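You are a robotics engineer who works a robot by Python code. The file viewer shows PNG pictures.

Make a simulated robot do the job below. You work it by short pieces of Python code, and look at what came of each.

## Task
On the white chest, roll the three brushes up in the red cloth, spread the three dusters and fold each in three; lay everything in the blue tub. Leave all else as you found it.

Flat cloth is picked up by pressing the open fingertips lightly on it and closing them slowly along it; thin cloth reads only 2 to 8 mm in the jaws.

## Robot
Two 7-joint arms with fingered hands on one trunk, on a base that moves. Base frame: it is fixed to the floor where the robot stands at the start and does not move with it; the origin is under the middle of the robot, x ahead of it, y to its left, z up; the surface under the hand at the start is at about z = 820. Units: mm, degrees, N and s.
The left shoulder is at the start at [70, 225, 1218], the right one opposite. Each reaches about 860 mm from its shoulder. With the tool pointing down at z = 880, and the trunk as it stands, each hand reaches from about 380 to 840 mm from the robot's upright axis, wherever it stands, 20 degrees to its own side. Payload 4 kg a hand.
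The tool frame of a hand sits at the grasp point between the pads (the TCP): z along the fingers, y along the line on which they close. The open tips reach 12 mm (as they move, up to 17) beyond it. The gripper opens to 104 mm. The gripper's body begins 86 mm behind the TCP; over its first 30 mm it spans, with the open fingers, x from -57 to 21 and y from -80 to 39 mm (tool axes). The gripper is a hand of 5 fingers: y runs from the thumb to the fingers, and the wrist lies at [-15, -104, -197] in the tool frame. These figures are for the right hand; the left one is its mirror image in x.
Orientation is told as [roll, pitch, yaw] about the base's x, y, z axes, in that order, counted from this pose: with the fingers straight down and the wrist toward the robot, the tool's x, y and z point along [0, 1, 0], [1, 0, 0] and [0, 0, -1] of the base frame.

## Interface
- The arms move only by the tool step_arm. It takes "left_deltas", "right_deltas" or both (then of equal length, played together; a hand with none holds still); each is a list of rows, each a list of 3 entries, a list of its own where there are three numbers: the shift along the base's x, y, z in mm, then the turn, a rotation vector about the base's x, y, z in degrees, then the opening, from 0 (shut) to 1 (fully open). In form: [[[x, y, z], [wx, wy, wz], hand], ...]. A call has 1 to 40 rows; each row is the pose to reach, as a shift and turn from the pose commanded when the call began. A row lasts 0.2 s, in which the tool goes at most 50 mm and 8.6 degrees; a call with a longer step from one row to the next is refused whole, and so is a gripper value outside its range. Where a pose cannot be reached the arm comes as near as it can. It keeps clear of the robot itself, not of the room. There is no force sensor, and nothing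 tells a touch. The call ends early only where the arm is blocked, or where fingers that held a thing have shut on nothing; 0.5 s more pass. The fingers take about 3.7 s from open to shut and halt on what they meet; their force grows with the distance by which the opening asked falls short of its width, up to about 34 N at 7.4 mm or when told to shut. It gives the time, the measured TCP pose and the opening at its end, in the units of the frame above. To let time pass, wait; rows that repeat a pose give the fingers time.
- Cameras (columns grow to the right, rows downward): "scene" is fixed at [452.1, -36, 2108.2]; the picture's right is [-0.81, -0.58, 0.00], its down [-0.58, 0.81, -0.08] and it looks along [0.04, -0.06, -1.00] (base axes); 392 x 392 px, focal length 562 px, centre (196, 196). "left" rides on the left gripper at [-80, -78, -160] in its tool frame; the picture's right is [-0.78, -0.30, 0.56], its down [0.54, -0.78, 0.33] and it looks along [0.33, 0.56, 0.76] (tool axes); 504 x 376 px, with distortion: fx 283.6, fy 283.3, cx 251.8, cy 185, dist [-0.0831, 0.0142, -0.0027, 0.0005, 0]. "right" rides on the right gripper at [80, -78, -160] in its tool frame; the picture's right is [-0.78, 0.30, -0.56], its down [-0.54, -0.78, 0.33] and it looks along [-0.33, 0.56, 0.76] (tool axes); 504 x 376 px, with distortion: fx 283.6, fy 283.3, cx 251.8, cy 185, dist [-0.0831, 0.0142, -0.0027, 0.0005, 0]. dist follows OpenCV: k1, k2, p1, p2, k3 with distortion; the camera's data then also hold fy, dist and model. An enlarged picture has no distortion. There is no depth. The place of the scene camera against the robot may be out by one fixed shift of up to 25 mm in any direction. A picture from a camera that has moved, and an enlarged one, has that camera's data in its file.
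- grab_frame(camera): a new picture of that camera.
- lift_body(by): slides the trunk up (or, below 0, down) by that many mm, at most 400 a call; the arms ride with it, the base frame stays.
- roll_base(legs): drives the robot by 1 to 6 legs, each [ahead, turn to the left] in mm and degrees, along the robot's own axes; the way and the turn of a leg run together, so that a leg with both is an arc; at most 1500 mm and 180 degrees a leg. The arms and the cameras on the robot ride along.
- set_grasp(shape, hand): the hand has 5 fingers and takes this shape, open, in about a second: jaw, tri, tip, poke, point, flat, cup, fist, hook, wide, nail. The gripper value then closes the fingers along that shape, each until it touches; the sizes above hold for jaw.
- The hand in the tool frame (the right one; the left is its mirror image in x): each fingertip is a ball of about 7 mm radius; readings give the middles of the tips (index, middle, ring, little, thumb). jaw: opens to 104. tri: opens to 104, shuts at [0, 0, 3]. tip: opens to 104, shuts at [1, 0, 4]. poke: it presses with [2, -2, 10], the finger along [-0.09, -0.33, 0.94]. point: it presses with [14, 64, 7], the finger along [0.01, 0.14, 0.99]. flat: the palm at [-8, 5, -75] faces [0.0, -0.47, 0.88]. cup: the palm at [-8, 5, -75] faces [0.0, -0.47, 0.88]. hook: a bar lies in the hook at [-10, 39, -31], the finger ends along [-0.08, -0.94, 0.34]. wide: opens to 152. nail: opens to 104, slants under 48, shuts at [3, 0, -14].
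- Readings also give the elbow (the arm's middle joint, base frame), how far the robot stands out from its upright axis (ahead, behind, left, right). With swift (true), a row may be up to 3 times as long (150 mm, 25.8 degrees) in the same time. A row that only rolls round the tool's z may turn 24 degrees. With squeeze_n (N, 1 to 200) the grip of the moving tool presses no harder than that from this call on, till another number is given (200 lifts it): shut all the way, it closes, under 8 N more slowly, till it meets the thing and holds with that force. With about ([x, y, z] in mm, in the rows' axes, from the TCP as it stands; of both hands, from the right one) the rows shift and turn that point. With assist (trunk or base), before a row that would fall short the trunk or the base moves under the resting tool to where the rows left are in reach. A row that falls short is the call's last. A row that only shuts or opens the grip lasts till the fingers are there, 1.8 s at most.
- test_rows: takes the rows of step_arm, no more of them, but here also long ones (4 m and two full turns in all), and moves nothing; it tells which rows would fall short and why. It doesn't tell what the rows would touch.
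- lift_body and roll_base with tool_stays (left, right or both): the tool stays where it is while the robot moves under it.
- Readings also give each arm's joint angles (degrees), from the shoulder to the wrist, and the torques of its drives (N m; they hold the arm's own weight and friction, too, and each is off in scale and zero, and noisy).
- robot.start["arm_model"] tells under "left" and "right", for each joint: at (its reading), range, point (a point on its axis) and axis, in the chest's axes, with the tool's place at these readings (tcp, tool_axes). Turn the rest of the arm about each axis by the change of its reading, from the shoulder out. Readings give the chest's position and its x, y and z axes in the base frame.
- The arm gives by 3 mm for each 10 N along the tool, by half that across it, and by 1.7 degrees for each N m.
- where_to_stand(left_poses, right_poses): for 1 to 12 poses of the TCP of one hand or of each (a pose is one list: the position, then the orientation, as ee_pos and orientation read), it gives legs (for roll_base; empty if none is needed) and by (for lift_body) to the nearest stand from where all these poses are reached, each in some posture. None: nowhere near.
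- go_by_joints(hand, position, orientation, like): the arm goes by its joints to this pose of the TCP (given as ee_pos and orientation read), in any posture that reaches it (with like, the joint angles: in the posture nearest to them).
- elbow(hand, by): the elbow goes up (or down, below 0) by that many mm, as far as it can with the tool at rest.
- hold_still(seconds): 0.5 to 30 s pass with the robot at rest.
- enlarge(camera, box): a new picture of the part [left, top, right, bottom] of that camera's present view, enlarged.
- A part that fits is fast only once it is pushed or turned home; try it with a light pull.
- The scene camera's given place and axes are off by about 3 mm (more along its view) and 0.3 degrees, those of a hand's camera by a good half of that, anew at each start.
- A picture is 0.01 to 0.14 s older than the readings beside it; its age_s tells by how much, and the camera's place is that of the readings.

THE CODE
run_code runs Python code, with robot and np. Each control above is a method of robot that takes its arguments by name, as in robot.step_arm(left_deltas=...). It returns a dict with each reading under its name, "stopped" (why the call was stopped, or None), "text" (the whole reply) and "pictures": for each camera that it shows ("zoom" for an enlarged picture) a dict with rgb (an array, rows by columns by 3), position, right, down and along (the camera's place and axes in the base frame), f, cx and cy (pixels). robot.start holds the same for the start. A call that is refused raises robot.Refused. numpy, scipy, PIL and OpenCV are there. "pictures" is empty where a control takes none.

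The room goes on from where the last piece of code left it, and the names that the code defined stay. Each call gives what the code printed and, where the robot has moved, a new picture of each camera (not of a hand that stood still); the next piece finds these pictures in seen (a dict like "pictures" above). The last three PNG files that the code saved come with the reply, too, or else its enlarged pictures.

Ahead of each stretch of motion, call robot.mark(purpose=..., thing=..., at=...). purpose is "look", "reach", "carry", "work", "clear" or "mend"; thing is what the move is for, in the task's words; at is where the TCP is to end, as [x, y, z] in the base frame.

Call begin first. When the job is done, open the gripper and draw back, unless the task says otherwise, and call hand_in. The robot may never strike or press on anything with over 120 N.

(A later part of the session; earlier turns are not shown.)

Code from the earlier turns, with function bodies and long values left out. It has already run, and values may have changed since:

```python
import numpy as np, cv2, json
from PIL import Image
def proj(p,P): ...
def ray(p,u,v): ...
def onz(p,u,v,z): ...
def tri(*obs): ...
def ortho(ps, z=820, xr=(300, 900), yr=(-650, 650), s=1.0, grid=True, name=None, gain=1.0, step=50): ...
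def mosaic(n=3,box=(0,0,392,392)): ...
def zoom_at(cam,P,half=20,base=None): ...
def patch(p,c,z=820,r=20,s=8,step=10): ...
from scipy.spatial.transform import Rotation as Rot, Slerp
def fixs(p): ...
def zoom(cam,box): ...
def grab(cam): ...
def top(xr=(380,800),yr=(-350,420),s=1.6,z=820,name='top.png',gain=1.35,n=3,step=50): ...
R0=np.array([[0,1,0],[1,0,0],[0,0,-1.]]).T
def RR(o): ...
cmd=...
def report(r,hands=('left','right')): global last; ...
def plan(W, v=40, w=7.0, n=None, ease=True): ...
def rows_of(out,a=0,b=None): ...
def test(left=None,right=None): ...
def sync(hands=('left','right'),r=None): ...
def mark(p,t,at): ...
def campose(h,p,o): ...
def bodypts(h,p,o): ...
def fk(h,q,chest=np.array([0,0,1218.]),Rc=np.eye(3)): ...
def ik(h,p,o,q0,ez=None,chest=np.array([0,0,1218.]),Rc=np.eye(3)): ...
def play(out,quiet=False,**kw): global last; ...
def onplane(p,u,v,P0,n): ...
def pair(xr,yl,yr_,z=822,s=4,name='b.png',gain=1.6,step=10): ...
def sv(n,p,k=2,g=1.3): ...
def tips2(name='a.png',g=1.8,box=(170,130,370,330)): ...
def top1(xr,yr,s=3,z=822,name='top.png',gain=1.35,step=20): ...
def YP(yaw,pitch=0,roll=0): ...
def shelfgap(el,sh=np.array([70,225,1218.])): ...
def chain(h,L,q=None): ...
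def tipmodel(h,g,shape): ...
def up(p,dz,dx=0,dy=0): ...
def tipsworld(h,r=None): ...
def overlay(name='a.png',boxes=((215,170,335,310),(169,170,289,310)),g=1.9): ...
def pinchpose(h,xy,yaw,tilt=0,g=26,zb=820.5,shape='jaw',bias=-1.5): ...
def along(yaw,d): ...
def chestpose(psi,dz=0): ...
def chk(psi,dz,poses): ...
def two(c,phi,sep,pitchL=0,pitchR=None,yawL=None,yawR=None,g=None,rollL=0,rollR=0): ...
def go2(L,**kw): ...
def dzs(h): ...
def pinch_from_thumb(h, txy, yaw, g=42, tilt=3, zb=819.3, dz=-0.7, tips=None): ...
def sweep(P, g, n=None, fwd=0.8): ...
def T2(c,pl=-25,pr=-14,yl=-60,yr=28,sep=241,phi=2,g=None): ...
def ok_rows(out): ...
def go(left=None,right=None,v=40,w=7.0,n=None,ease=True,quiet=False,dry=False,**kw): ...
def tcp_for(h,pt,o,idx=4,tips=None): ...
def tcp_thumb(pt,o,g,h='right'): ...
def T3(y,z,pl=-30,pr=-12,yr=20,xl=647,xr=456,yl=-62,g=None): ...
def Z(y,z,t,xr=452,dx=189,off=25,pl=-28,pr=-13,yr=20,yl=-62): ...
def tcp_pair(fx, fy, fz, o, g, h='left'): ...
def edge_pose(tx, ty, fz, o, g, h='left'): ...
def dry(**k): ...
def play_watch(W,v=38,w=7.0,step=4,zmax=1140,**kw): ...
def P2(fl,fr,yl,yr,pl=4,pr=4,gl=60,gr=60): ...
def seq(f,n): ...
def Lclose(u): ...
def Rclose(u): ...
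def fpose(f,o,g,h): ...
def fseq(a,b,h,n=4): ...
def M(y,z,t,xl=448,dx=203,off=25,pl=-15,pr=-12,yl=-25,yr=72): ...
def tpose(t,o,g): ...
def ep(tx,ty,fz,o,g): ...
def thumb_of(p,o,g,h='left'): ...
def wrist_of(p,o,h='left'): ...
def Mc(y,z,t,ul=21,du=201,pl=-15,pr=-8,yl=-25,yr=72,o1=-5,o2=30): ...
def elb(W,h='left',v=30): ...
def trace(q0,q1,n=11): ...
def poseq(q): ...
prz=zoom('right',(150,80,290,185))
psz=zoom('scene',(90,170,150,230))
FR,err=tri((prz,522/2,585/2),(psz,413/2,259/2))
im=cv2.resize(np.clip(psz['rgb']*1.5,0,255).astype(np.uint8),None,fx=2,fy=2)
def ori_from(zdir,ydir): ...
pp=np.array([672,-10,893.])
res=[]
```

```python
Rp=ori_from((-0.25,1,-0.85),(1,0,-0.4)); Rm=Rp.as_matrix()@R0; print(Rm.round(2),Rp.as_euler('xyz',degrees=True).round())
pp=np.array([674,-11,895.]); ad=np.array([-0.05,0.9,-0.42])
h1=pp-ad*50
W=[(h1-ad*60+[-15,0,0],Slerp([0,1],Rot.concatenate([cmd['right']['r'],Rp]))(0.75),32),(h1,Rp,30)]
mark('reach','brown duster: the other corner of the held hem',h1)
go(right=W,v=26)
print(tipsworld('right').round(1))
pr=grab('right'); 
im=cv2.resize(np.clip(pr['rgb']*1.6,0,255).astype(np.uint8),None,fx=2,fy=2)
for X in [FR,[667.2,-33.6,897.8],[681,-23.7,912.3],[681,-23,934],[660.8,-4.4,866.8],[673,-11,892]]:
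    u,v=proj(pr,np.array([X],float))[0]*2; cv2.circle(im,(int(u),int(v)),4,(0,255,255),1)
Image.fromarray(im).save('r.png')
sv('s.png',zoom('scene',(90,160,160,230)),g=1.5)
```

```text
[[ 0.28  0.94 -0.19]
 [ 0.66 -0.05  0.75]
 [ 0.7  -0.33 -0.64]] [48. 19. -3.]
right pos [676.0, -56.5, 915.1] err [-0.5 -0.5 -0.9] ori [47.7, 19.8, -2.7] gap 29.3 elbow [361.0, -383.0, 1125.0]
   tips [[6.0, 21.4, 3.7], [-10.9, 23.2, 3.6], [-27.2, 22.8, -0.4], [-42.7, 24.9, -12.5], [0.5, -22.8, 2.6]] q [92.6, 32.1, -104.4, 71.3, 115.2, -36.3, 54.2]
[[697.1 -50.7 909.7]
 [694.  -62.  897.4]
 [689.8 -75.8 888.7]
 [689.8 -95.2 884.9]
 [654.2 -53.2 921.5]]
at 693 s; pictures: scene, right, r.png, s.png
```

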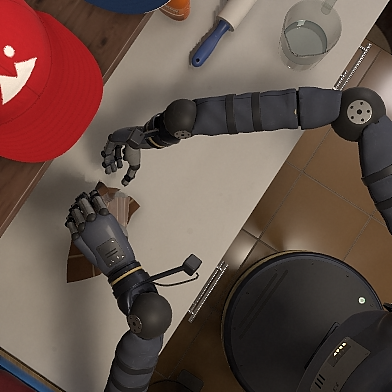

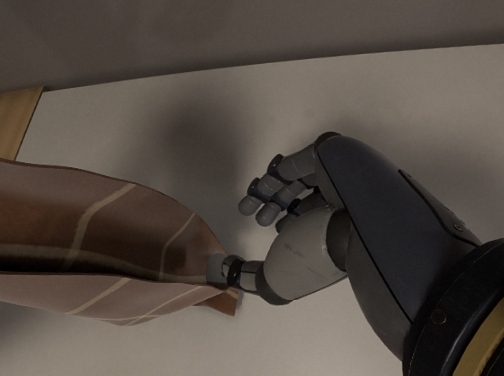

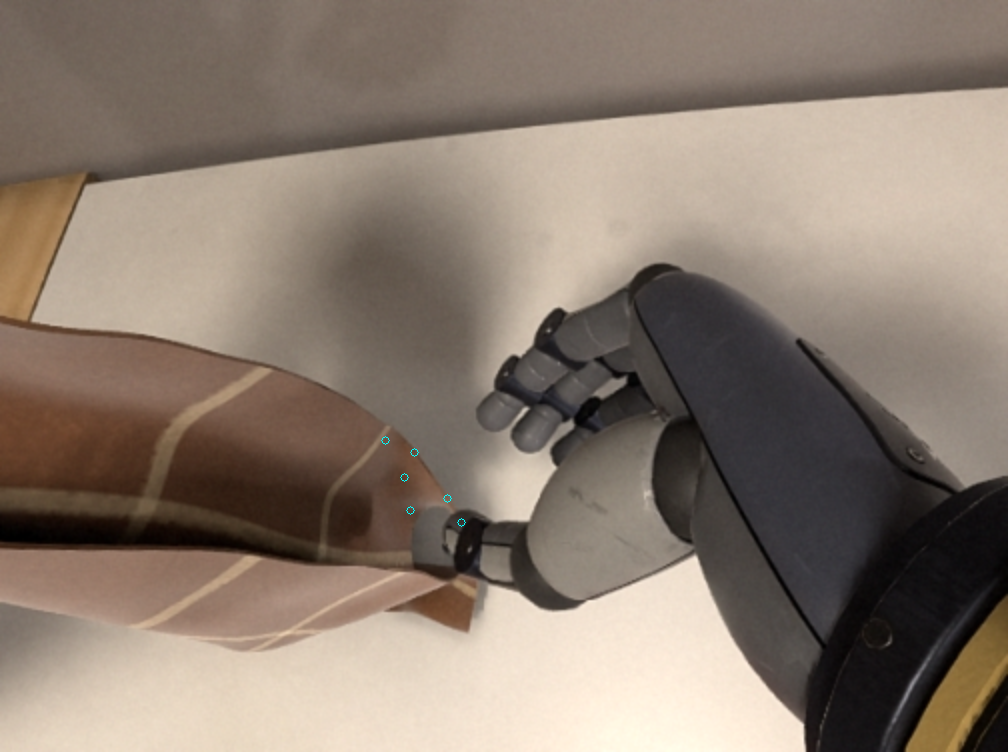

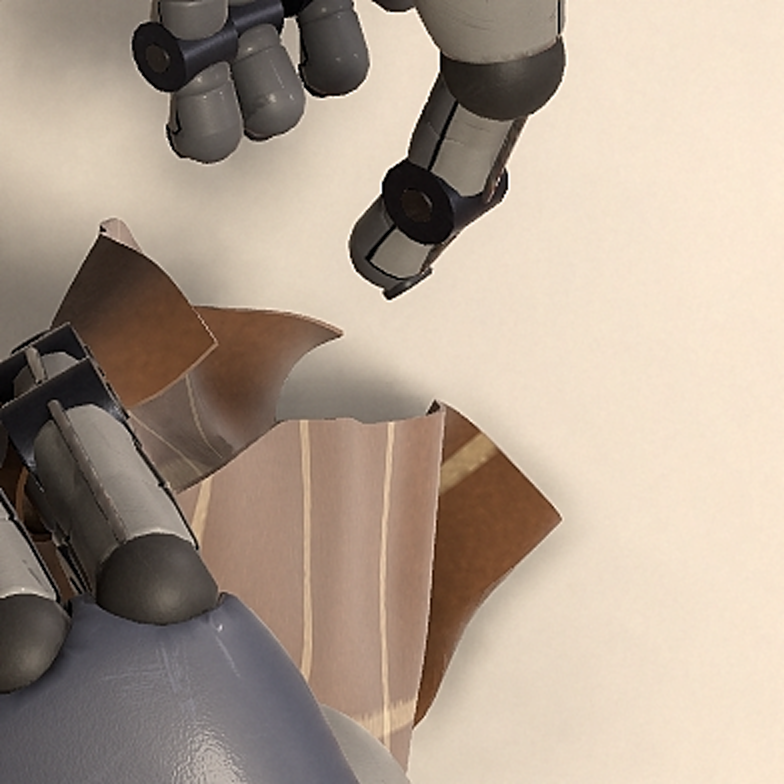

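```python
pp=np.array([675,-11,895.])
mark('reach','brown duster: the other corner of the held hem',pp)
go(right=[(pp,Rp,28)],v=13)
sv('r0.png',zoom('right',(160,160,340,295)),g=1.7)
mark('work','pinch the hanging corner of the brown duster',pp)
go(right=[(pp,Rp,0)],n=6,ease=False,squeeze_n=14)
sv('r.png',zoom('right',(160,160,340,295)),g=1.7)
sv('s.png',zoom('scene',(90,160,160,230)),g=1.5)
```

```text
right pos [674.8, -10.7, 894.4] err [-0.2  0.3 -0.6] ori [47.6, 19.7, -2.6] gap 27.4 elbow [376.0, -352.0, 1122.0]
   tips [[5.9, 21.2, 4.0], [-11.0, 22.6, 3.9], [-27.7, 22.1, 0.1], [-43.3, 23.8, -12.1], [0.1, -21.8, 3.4]] q [92.3, 26.1, -107.9, 69.9, 113.6, -31.7, 59.1]
right pos [675.1, -11.0, 894.4] err [ 0.1  0.  -0.6] ori [47.6, 19.7, -2.7] gap 0.0 elbow [376.0, -352.0, 1122.0]
   tips [[6.0, 7.4, 3.1], [-9.9, 2.7, 3.9], [-27.7, 1.5, 1.1], [-42.2, 3.1, -12.1], [1.6, -4.2, 2.6]] q [92.3, 26.1, -107.8, 69.9, 113.7, -31.8, 59.0]
at 698 s; pictures: scene, right, r0.png, r.png, s.png
```

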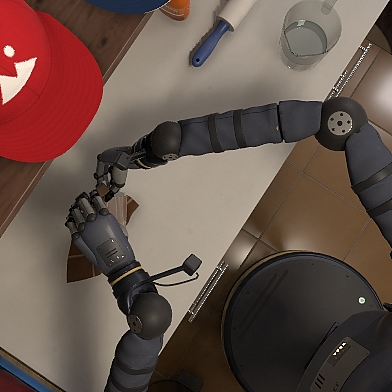

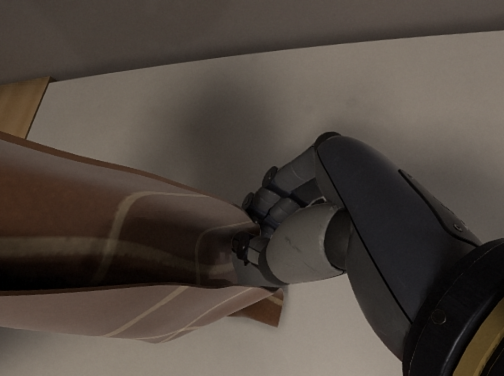

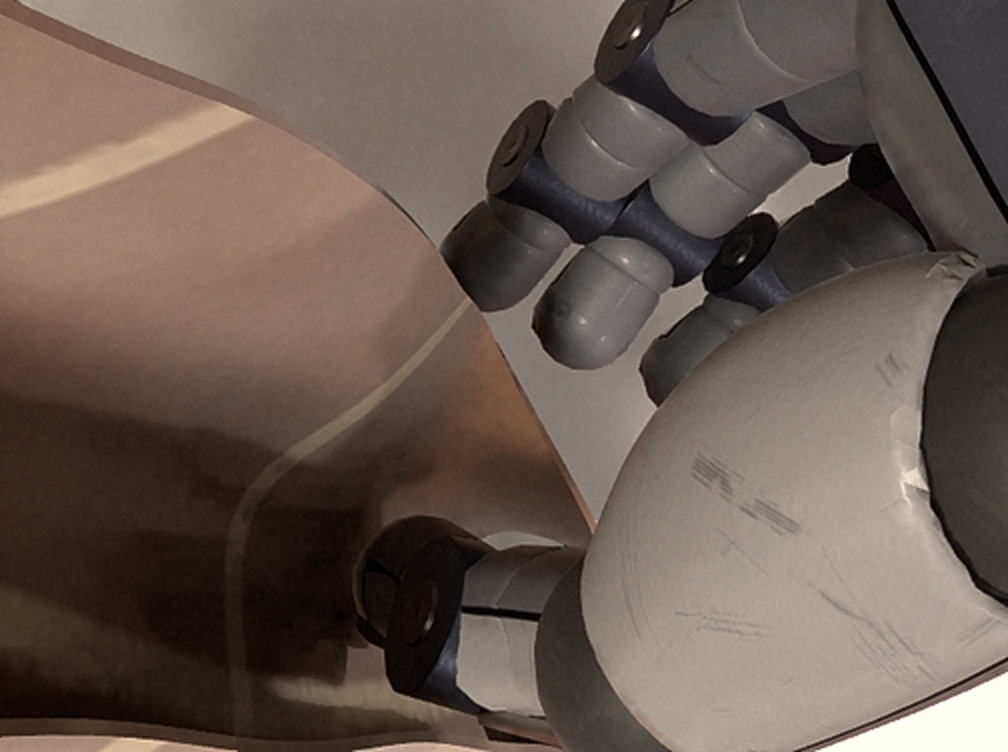

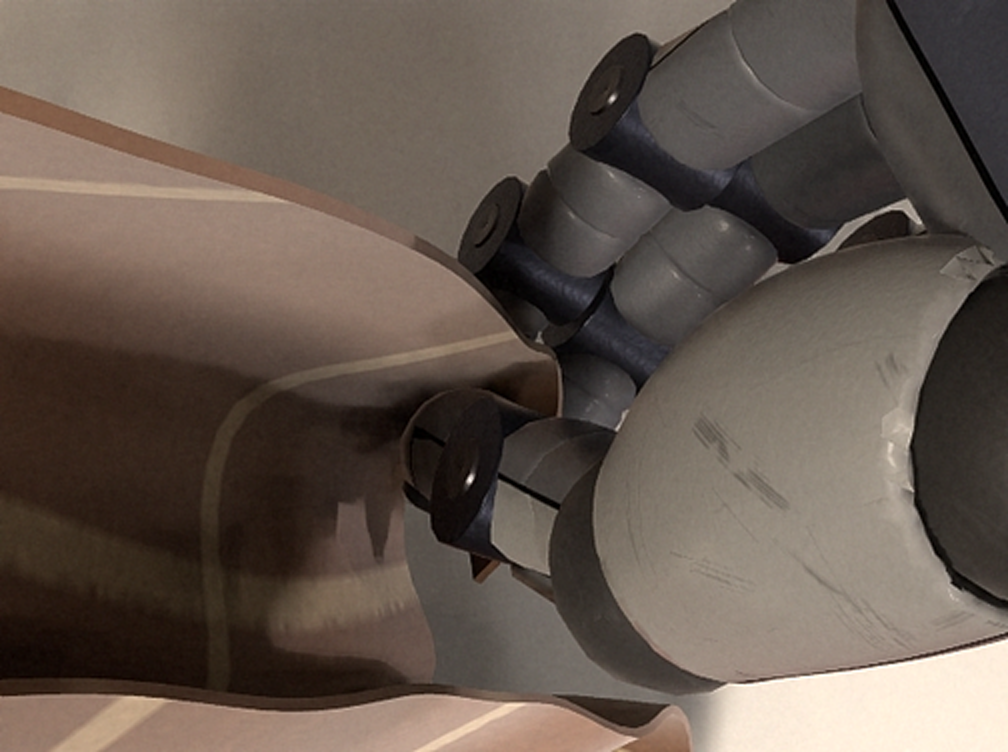

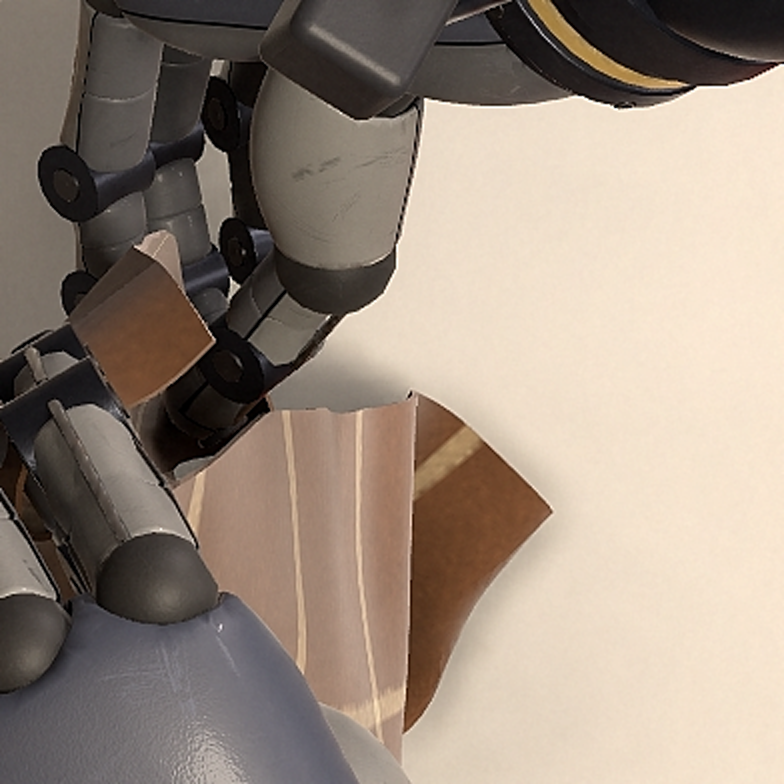

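```python
pl0=cmd['left']['p'].copy(); pr0=cmd['right']['p'].copy(); Rl0=cmd['left']['r']; Rr0=cmd['right']['r']
m0=(pl0+pr0)/2; d0=(pl0-pr0); L0=np.linalg.norm(d0); d0/=L0; m1=np.array([551,140,1200.]); d1=np.array([-1,0,0.])
Sl=Slerp([0,1],Rot.concatenate([Rl0,RR([0,-26,-16])])); Sr=Slerp([0,1],Rot.concatenate([Rr0,RR([0,-36,56])]))
def HH(u):
    a=min(1,u*1.35); om=np.arccos(d0@d1); d=(np.sin((1-a)*om)*d0+np.sin(a*om)*d1)/np.sin(om)
    m=m0+(m1-m0)*np.array([a,u*u,u]); Lh=L0+(216-L0)*a
    return (m+d*Lh/2,Sl(a),None),(m-d*Lh/2,Sr(a),None)
LL=[HH(u) for u in np.linspace(0.1,1,10)]
for a,b in LL: print(a[0].round(),b[0].round(),round(np.linalg.norm(wrist_of(a[0],a[1])-[70,225,1117])))
e=elb([a for a,b in LL]); print(max(x[3][2] for x in e),e[-1]); e=elb([b for a,b in LL],'right'); print(e[len(e)//2],e[-1])
go2(LL,v=24,dry=True)
mark('work','spread the brown duster: level the held hem',LL[1][1][0])
go2(LL[:2],v=18)
sv('r.png',zoom('right',(160,160,340,295)),g=1.7)
```

```text
[ 609.    6. 1129.] [681.  -9. 920.] 381
[ 575.   10. 1139.] [686.  -4. 949.] 357
[ 544.   16. 1146.] [688.   4. 981.] 336
[ 515.   25. 1150.] [ 688.   15. 1016.] 318
[ 489.   36. 1151.] [ 684.   29. 1054.] 302
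[ 467.   51. 1151.] [ 676.   46. 1093.] 289
[ 449.   68. 1150.] [ 665.   66. 1133.] 279
[ 443.   89. 1161.] [ 659.   89. 1161.] 279
[ 443.  113. 1180.] [ 659.  113. 1180.] 286
[ 443.  140. 1200.] [ 659.  140. 1200.] 297
1104 ([443, 140, 1200], [83, 34, -26, 132, 60, -114, 51], 0.0, [349, 402, 1104])
([683, 31, 1058], [101, 27, -98, 77, 102, -25, 20], 0.0, [369, -355, 1174]) ([659, 140, 1200], [109, 12, -88, 67, 104, -29, 2], 0.0, [378, -276, 1227])
ok
left pos [574.7, 9.1, 1139.6] err [-0.7 -0.6  0.2] ori [-0.1, -40.6, -20.6] gap 5.4 elbow [367.0, 344.0, 1034.0]
   tips [[-5.7, 9.5, 2.2], [11.8, 8.4, 3.0], [27.9, 4.3, -0.2], [42.2, 7.1, -12.4], [0.1, -1.3, -0.3]] q [72.2, 23.5, -48.9, 119.5, 23.8, -81.9, 49.1]
right pos [685.7, -4.5, 947.8] err [ 0.  -0.3 -0.8] ori [41.0, 1.3, 7.9] gap 0.0 elbow [372.0, -358.0, 1139.0]
   tips [[6.0, 7.4, 3.1], [-9.9, 2.7, 3.9], [-28.0, 0.4, 0.7], [-42.2, 1.6, -12.5], [1.6, -4.2, 2.6]] q [95.3, 27.3, -104.2, 73.0, 106.3, -28.6, 46.0]
at 701 s; pictures: scene, right, left, r.png
```

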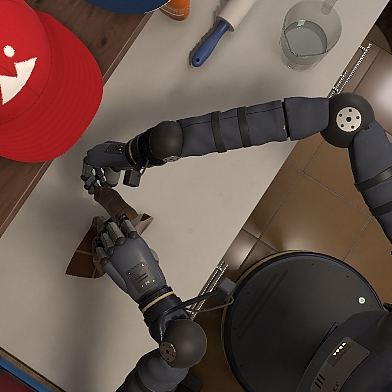

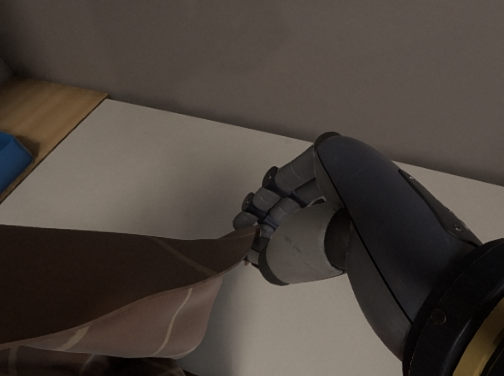

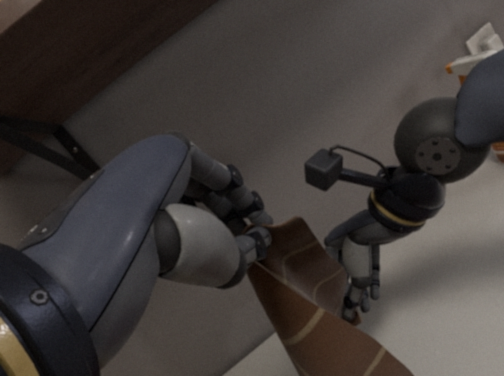

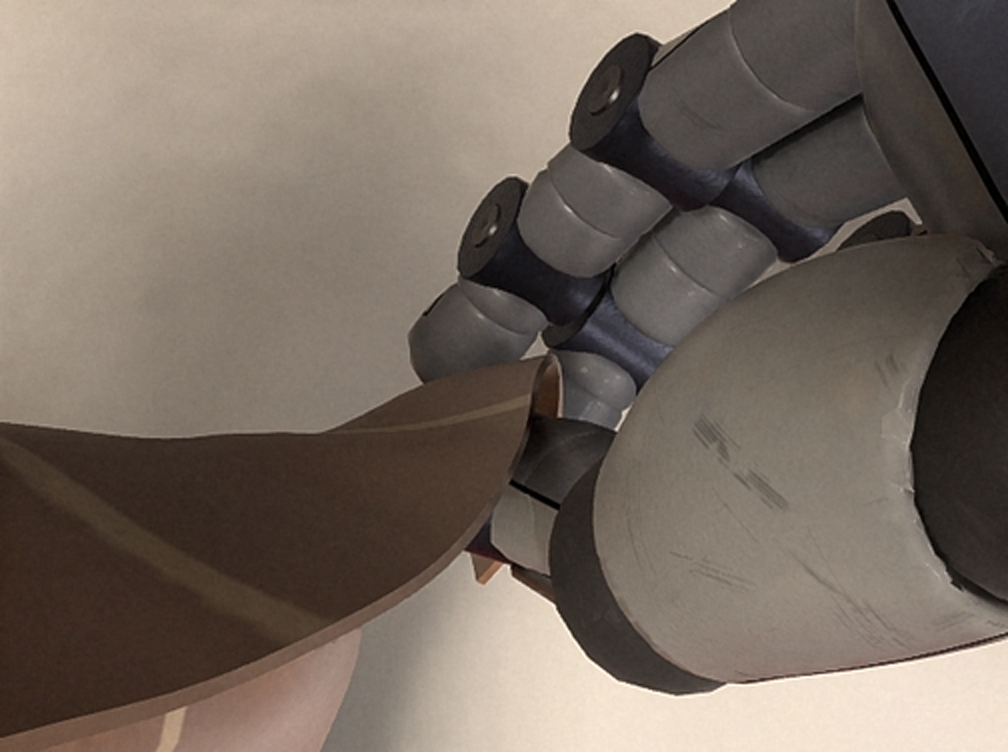

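```python
Sl=Slerp([0,1],Rot.concatenate([Rl0,RR([0,-38,-18])])); m1=np.array([553,130,1200.])
LL=[HH(u) for u in np.linspace(0.3,1,8)]
print([round(np.linalg.norm(wrist_of(a[0],a[1])-[70,225,1117])) for a,b in LL])
e=elb([a for a,b in LL]); print(max(x[3][2] for x in e),e[-1])
assert max(x[3][2] for x in e)<1100
mark('work','spread the brown duster: let it hang from two corners',LL[-1][0][0])
go2(LL,v=24)
ps=top(xr=(380,820),yr=(-160,420),s=1.6,name='top.png')
sv('r.png',grab('right'),g=1.5); sv('l.png',grab('left'),g=1.5)
```

```text
[325, 301, 279, 260, 243, 239, 246, 256]
1075 ([445, 130, 1200], [77, 36, -25, 140, 51, -105, 50], 0.0, [337, 415, 1075])
left pos [444.3, 129.3, 1199.8] err [-0.7 -0.7 -0.2] ori [-0.1, -38.3, -18.1] gap 5.4 elbow [317.0, 444.0, 1098.0]
   tips [[-5.7, 9.5, 2.2], [11.8, 8.4, 3.0], [27.9, 4.3, -0.2], [42.2, 7.1, -12.4], [0.1, -1.3, -0.3]] q [82.4, 43.1, -31.6, 140.2, 54.6, -98.6, 55.2]
right pos [660.8, 129.7, 1198.7] err [-0.2 -0.3 -1.3] ori [0.4, -35.6, 55.8] gap 0.0 elbow [378.0, -283.0, 1221.0]
   tips [[6.0, 7.4, 3.1], [-9.9, 2.7, 3.9], [-28.0, 0.4, 0.7], [-42.2, 1.6, -12.5], [0.2, -5.5, 2.0]] q [109.1, 13.8, -87.4, 67.5, 104.6, -30.8, 0.4]
at 708 s; pictures: scene, right, left, top.png, r.png, l.png
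```

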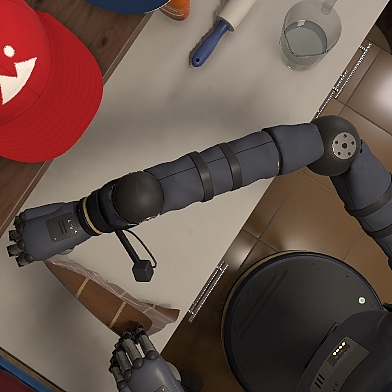

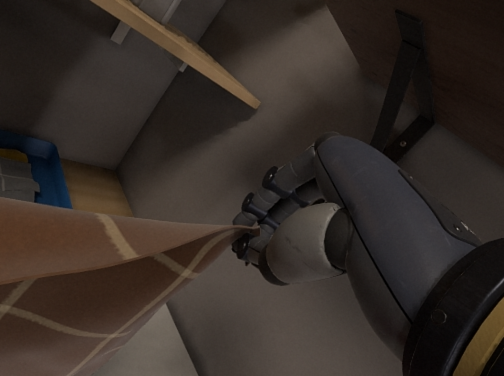

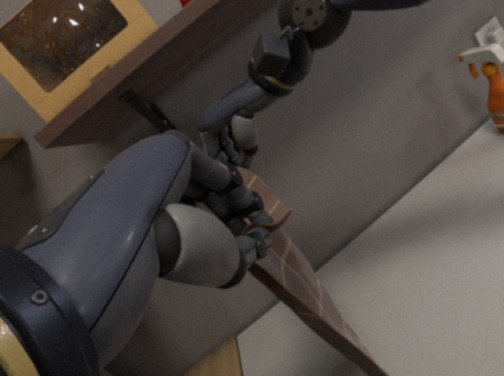

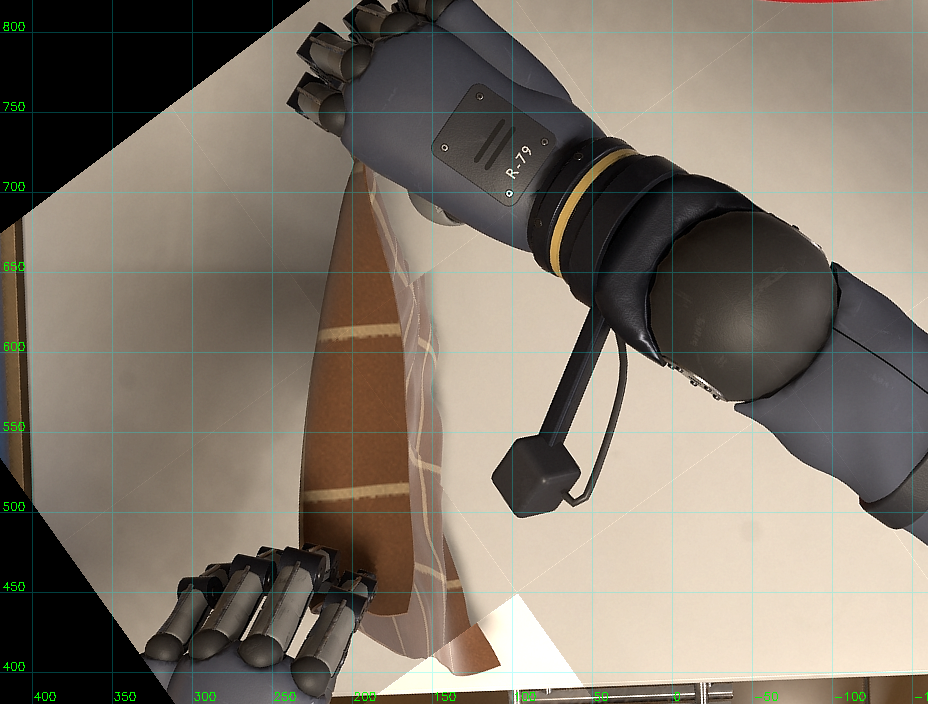

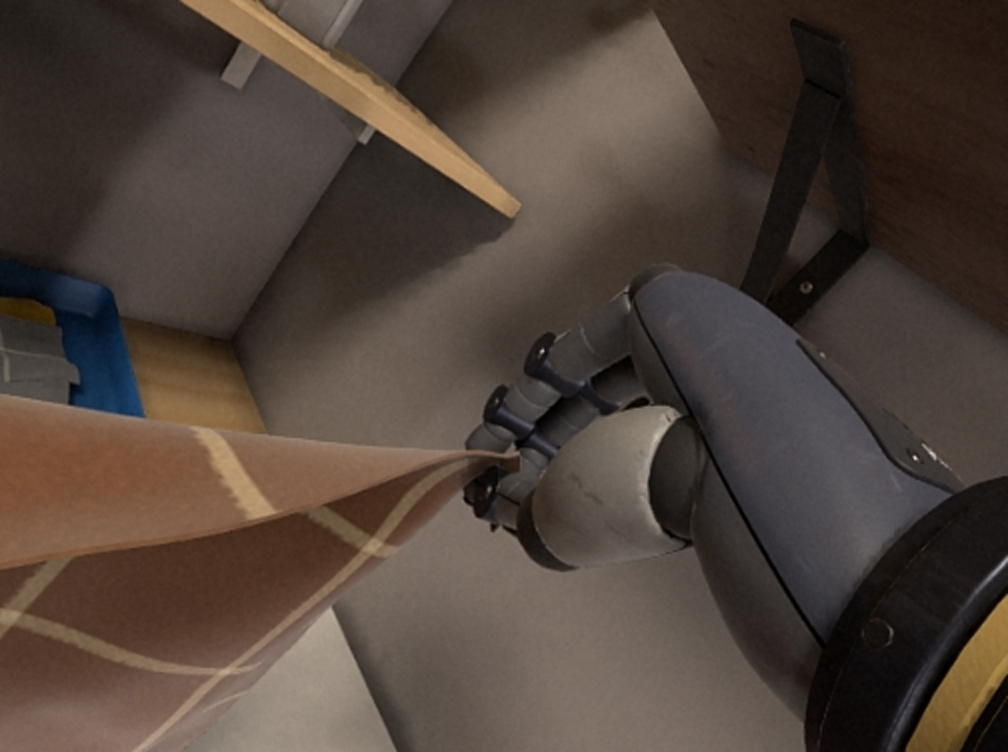

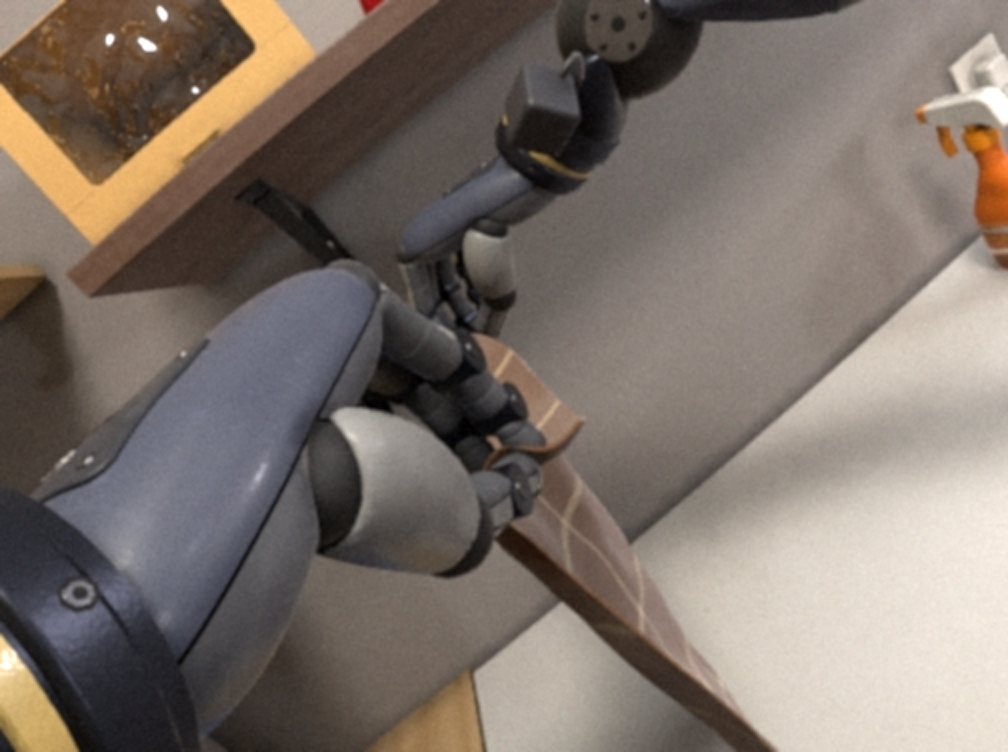

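```python
def M2(y,z,t,xl=442,dx=217,off=-19,pl=-30,pr=-28,yl=-20,yr=55): return M(y,z,t,xl=xl,dx=dx,off=off,pl=pl,pr=pr,yl=yl,yr=yr)
L=[M2(88,1163,(0,-1),pl=-37,pr=-34,yl=-19),M2(25,1130,(.2,-1),pl=-35,pr=-32),M2(-90,1020,(.6,-1),pl=-31,pr=-28,yr=53),M2(-185,905,(1,-.6),pl=-29,pr=-24,yr=51),M2(-228,838,(1,0),pl=-30,pr=-22,yr=50,yl=-18)]
print([round(np.linalg.norm(wrist_of(a[0],a[1])-[70,225,1117])) for a,b in L])
e=elb([a for a,b in L]); print(max(x[3][2] for x in e),e[-1]); e=elb([b for a,b in L],'right'); print(e[-1],wrist_of(L[-1][1][0],L[-1][1][1],'right').round())
mark('work','spread the brown duster flat on the chest',L[-1][0][0])
go2(L,v=26)
ps=top(xr=(330,780),yr=(-320,260),s=1.6,name='top.png')
```

```text
[240, 252, 308, 399, 458]
1096 ([442, -228, 838], [60, -11, -97, 96, -6, -91, 88], 0.0, [347, 145, 957])
([659, -247, 838], [67, 53, -78, 74, 126, -35, -58], 0.0, [269, -477, 1038]) [ 561. -387.  982.]
left pos [440.9, -228.7, 837.6] err [-1.1 -0.7 -0.4] ori [-0.2, -29.9, -18.1] gap 5.4 elbow [331.0, 148.0, 928.0]
   tips [[-5.7, 9.5, 2.2], [11.8, 8.4, 3.0], [27.9, 4.3, -0.2], [42.2, 7.1, -12.4], [0.1, -1.3, -0.3]] q [54.6, -10.3, -92.7, 96.5, -11.1, -90.0, 82.1]
right pos [659.4, -247.3, 837.3] err [ 0.4 -0.3 -0.7] ori [0.0, -22.0, 50.1] gap 0.0 elbow [269.0, -478.0, 1037.0]
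   tips [[6.0, 7.4, 3.1], [-9.9, 2.7, 3.9], [-28.0, 0.4, 0.7], [-42.2, 1.6, -12.5], [0.1, -4.7, 1.5]] q [67.3, 53.4, -77.9, 74.4, 126.4, -34.7, -58.2]
at 713 s; pictures: scene, right, left, top.png
```

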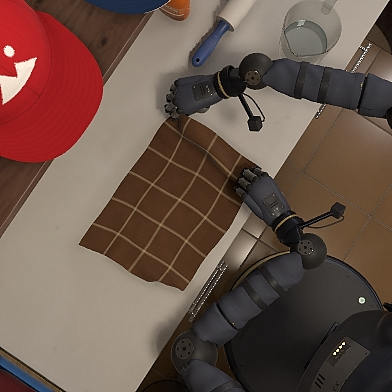

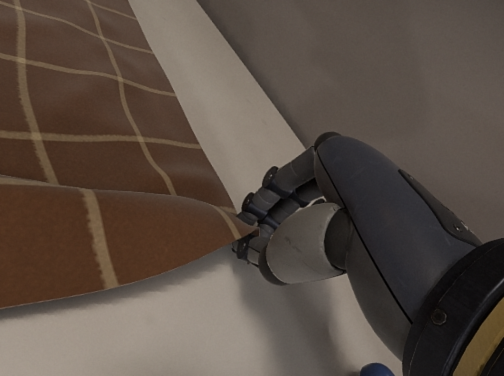

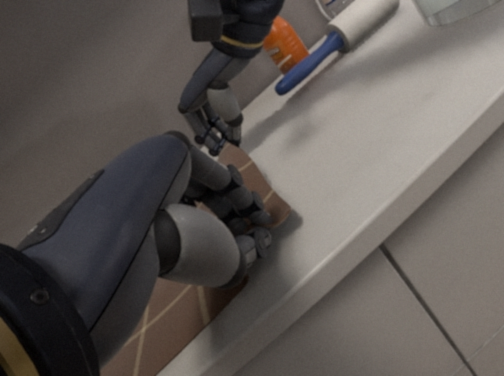

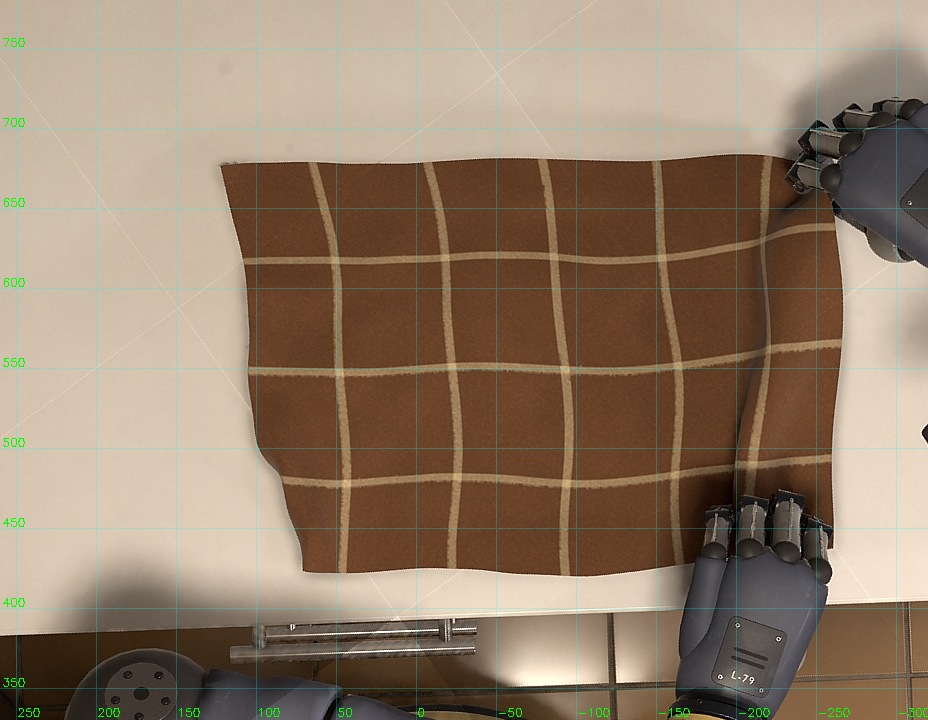

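```python
L=[M2(-230,895,(1,-.6),pl=-29,pr=-24,yr=51,yl=-18),M2(-228,958,(1,-1),pl=-28,pr=-26,yr=52,yl=-18)]
mark('work','spread the brown duster: draw the tucked corner out',L[-1][0][0])
go2(L,v=18)
ps=top(xr=(330,780),yr=(-320,260),s=1.6,name='top.png')
```

```text
left pos [441.2, -229.2, 958.1] err [-0.8 -1.2  0.1] ori [0.0, -28.2, -18.2] gap 5.4 elbow [375.0, 131.0, 1031.0]
   tips [[-5.7, 9.5, 2.2], [11.8, 8.4, 3.0], [27.9, 4.3, -0.2], [42.2, 7.1, -12.4], [0.1, -1.3, -0.3]] q [74.6, -13.3, -86.0, 102.4, 10.5, -99.3, 82.8]
right pos [659.1, -242.3, 970.6] err [ 0.1 -0.9 -0.8] ori [-0.1, -25.7, 52.1] gap 0.0 elbow [266.0, -490.0, 1086.0]
   tips [[6.0, 7.4, 3.1], [-9.9, 2.7, 3.9], [-28.0, 0.4, 0.7], [-42.2, 1.6, -12.5], [0.1, -4.7, 1.5]] q [80.6, 57.0, -77.5, 79.6, 125.4, -42.4, -48.0]
at 716 s; pictures: scene, right, left, top.png
```

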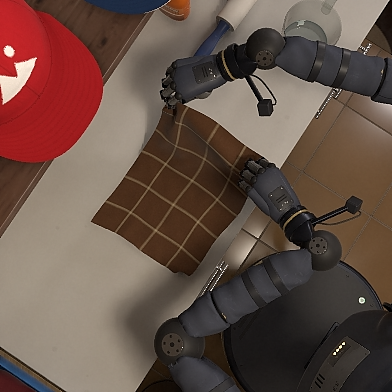

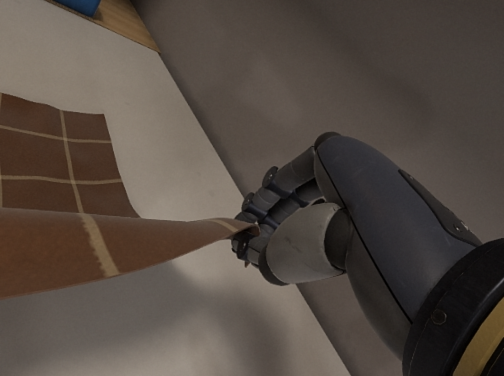

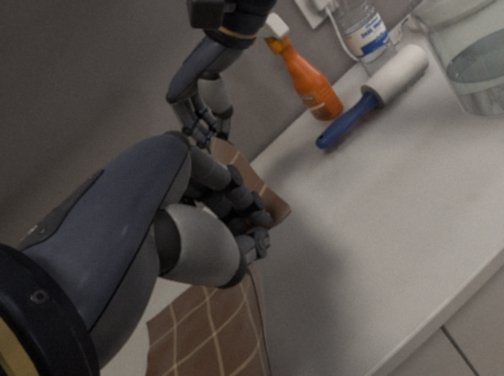

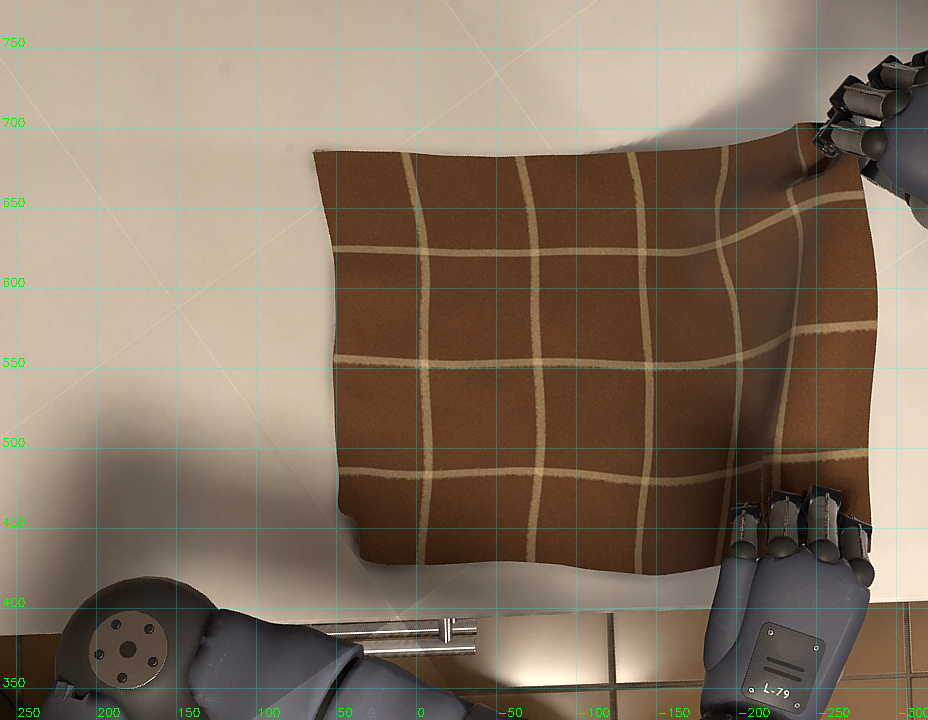

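```python
L=[M2(-224,1010,(.7,-1),pl=-28,pr=-27,yr=53,yl=-18)]
mark('work','spread the brown duster: draw the tucked corner out',L[-1][0][0])
go2(L,v=16)
ps=top(xr=(330,780),yr=(-320,160),s=1.8,name='top.png')
```

```text
left pos [441.4, -224.7, 1009.6] err [-0.6 -0.7 -0.4] ori [0.0, -28.2, -18.3] gap 5.4 elbow [387.0, 135.0, 1124.0]
   tips [[-5.7, 9.5, 2.2], [11.8, 8.4, 3.0], [27.9, 4.3, -0.2], [42.2, 7.1, -12.4], [0.1, -1.3, -0.3]] q [90.8, -12.5, -87.7, 103.5, 26.0, -97.7, 91.5]
right pos [658.6, -234.9, 1024.8] err [-0.4 -0.  -0.8] ori [0.2, -26.8, 53.0] gap 0.0 elbow [270.0, -488.0, 1108.0]
   tips [[6.0, 7.4, 3.1], [-9.9, 2.7, 3.9], [-28.0, 0.4, 0.7], [-42.2, 1.6, -12.5], [0.1, -4.7, 1.5]] q [85.8, 56.4, -77.1, 79.2, 125.5, -45.9, -44.4]
at 717 s; pictures: scene, right, left, top.png
```

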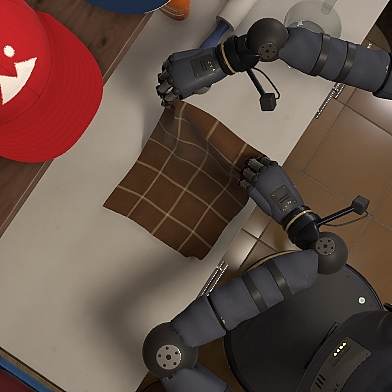

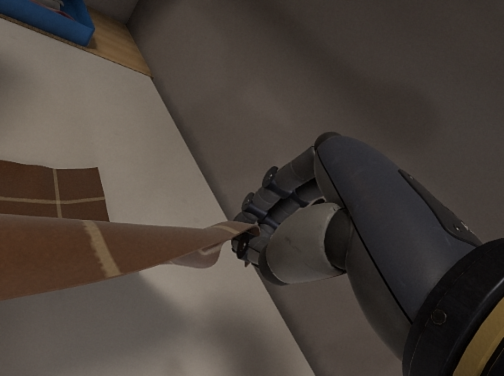

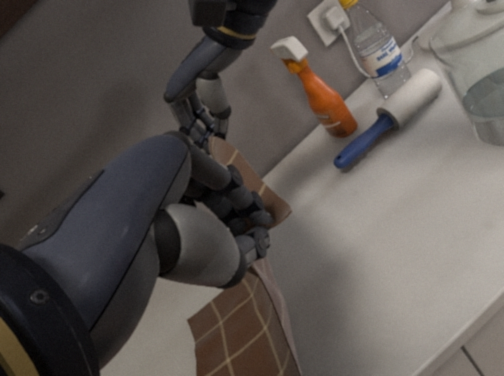

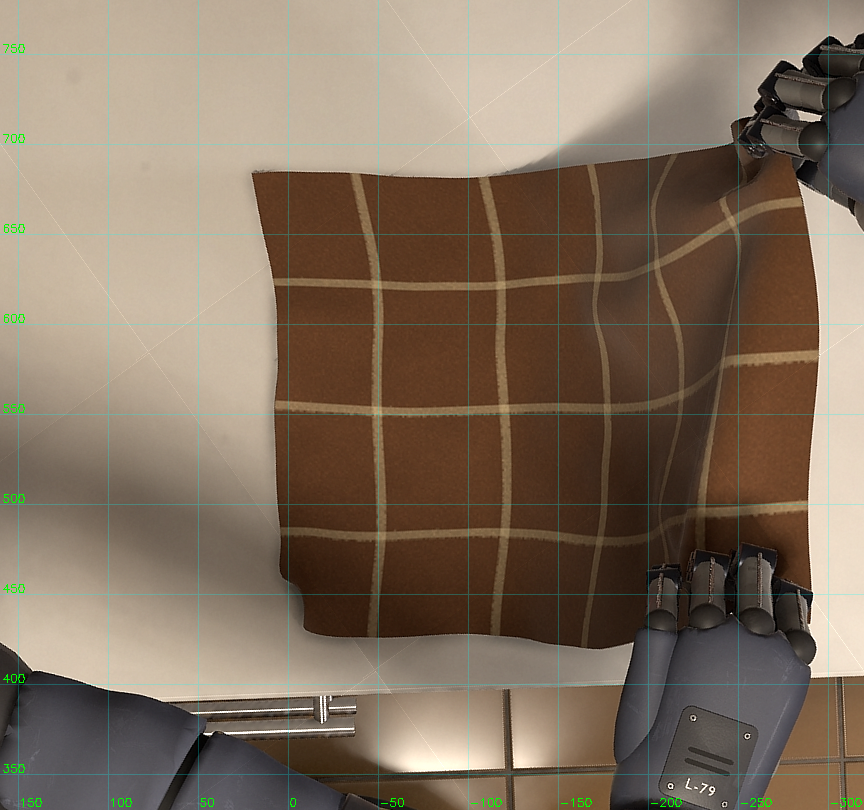

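```python
y0=6
def Mf(v,z,t,xl=438,dx=219,pl=-34,pr=-28,yl=-20,yr=55,o1=6,o2=-12):
    t=np.array(t,float); t/=np.linalg.norm(t); y=y0+v
    return ((xl,y+o1*t[0],z+o1*t[1]),[0,pl,yl],None),((xl+dx,y+o2*t[0],z+o2*t[1]),[0,pr,yr],None)
L=[Mf(-140,1041,(0,-1),pl=-33),Mf(-67,1011,(-.3,-1),pl=-30,yl=-24),Mf(-17,965,(-.4,-1),pl=-26,yl=-28),Mf(18,926,(-.5,-1),pl=-24,yl=-30,pr=-24)]
print([round(np.linalg.norm(wrist_of(a[0],a[1])-[70,225,1117])) for a,b in L])
e=elb([a for a,b in L]); 
for x in e[::2]+[e[-1]]: print(x)
```

```text
[338, 282, 259, 253]
([441, -210, 1018], [91, -10, -87, 107, 26, -99, 91], 0.0, [391, 148, 1127])
([438, -154, 1034], [92, 0, -86, 120, 25, -100, 92], 0.0, [399, 203, 1134])
([438, -99, 1026], [92, 11, -87, 130, 25, -97, 91], 0.0, [398, 268, 1128])
([438, -49, 995], [89, 23, -89, 137, 24, -89, 88], 0.0, [381, 336, 1111])
([438, -7, 953], [85, 34, -93, 140, 20, -79, 85], 0.0, [353, 395, 1093])
([438, 21, 921], [82, 42, -97, 141, 16, -71, 83], 0.0, [326, 430, 1079])
([438, 21, 921], [82, 42, -97, 141, 16, -71, 83], 0.0, [326, 430, 1079])
at 717 s; pictures: none, as the robot has not moved
```

```python
mark('work','fold the brown duster in three: first crease',L[-1][0][0])
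go2(L,v=24)
ps=top(xr=(330,780),yr=(-260,200),s=1.8,name='top.png')
sv('l.png',grab('left'))
```

```text
left pos [437.1, 20.7, 920.1] err [-0.9 -0.6 -0.5] ori [-0.2, -24.2, -29.9] gap 4.3 elbow [327.0, 429.0, 1084.0]
   tips [[-7.1, 9.7, 2.6], [11.4, 8.8, 2.4], [27.5, 3.3, 0.6], [42.9, 7.0, -12.2], [0.1, -1.3, -0.3]] q [83.9, 41.4, -98.3, 141.0, 16.6, -70.6, 84.1]
right pos [656.3, 29.3, 935.3] err [-0.7 -0.1 -1.4] ori [0.0, -23.6, 55.0] gap 0.0 elbow [372.0, -360.0, 1116.0]
   tips [[6.0, 7.4, 3.1], [-9.9, 2.7, 3.9], [-28.0, 0.4, 0.7], [-42.2, 1.6, -12.5], [0.1, -4.7, 1.5]] q [90.9, 27.7, -98.5, 81.9, 93.9, -21.5, -2.3]
at 721 s; pictures: scene, right, left, top.png, l.png
```

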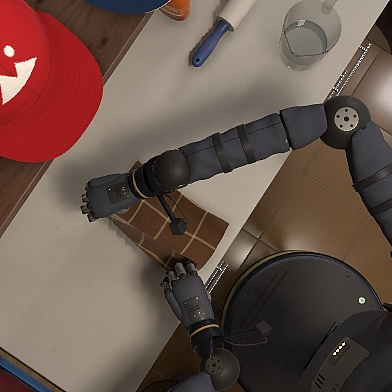

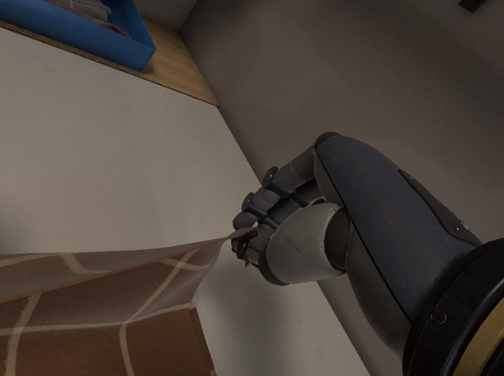

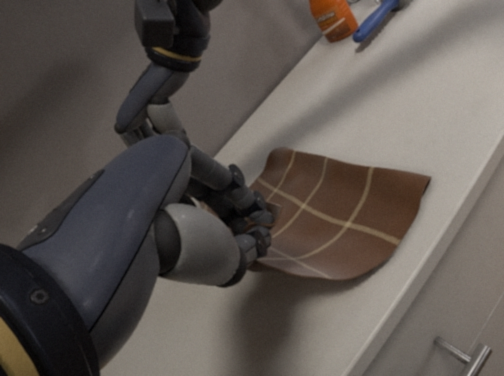

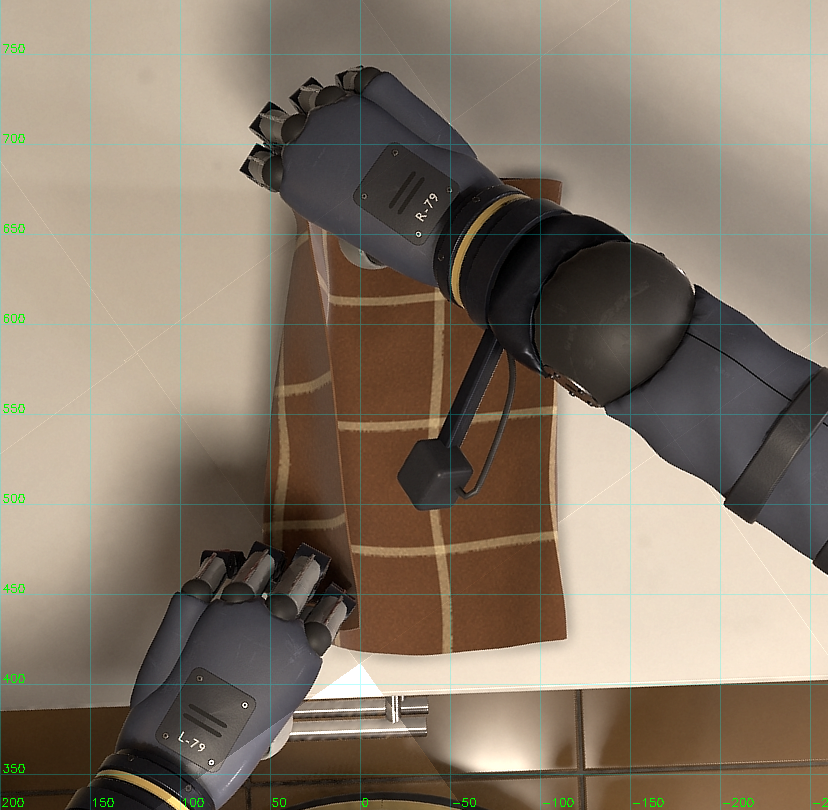

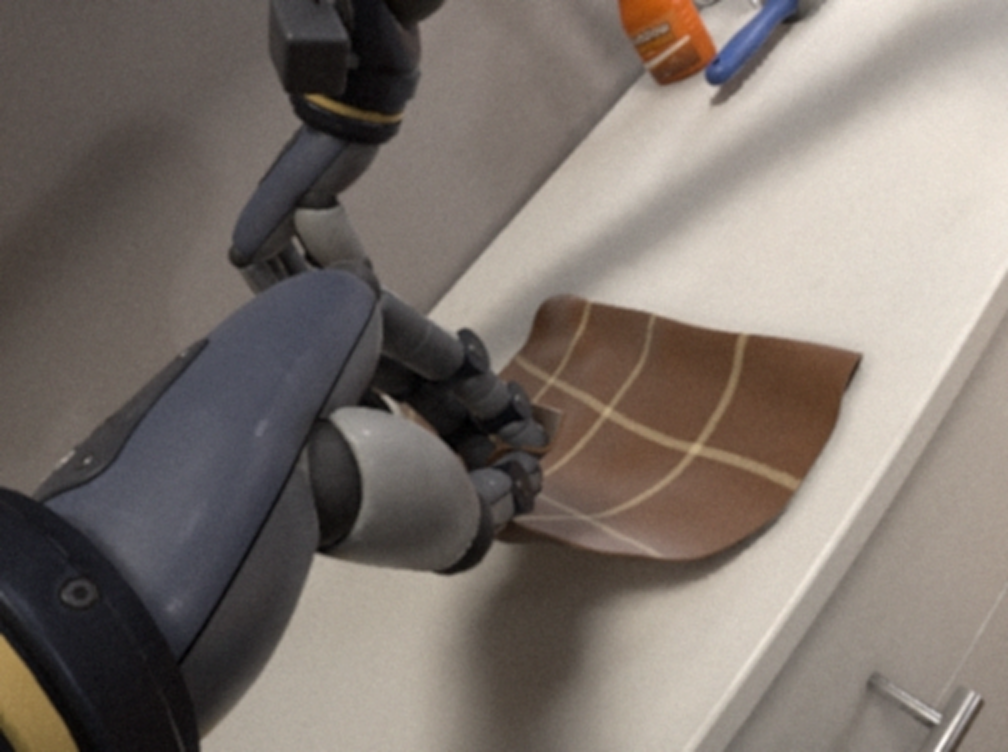

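```python
L=[Mf(0,922,(0,-1),pl=-24,yl=-30,pr=-24,dx=220),Mf(-50,900,(.6,-1),pl=-25,yl=-26,pr=-26,dx=221),Mf(-93,850,(1,0),pl=-28,yl=-20,pr=-28,dx=222)]
mark('work','fold the brown duster in three: second crease and top layer',L[-1][0][0])
go2(L,v=18)
ps=top(xr=(330,780),yr=(-260,200),s=1.8,name='top.png')
sv('r.png',grab('right')); sv('l.png',grab('left'))
```

```text
left pos [436.9, -81.5, 849.9] err [-1.1 -0.5 -0.1] ori [-0.1, -28.0, -20.1] gap 4.3 elbow [376.0, 286.0, 1008.0]
   tips [[-7.1, 9.7, 2.6], [11.4, 8.8, 2.4], [27.5, 3.3, 0.6], [42.9, 7.0, -12.2], [-1.5, -1.6, -0.5]] q [71.8, 13.8, -104.0, 124.6, 0.2, -91.3, 95.6]
right pos [660.2, -99.2, 849.5] err [ 0.2 -0.2 -0.5] ori [-0.1, -27.5, 54.9] gap 0.0 elbow [313.0, -431.0, 1023.0]
   tips [[6.0, 7.4, 3.1], [-9.9, 2.7, 3.9], [-28.0, 0.4, 0.7], [-42.2, 1.6, -12.5], [0.1, -4.7, 1.5]] q [68.8, 42.2, -80.8, 80.2, 115.6, -24.0, -45.1]
at 723 s; pictures: scene, right, left, top.png, r.png, l.png
```

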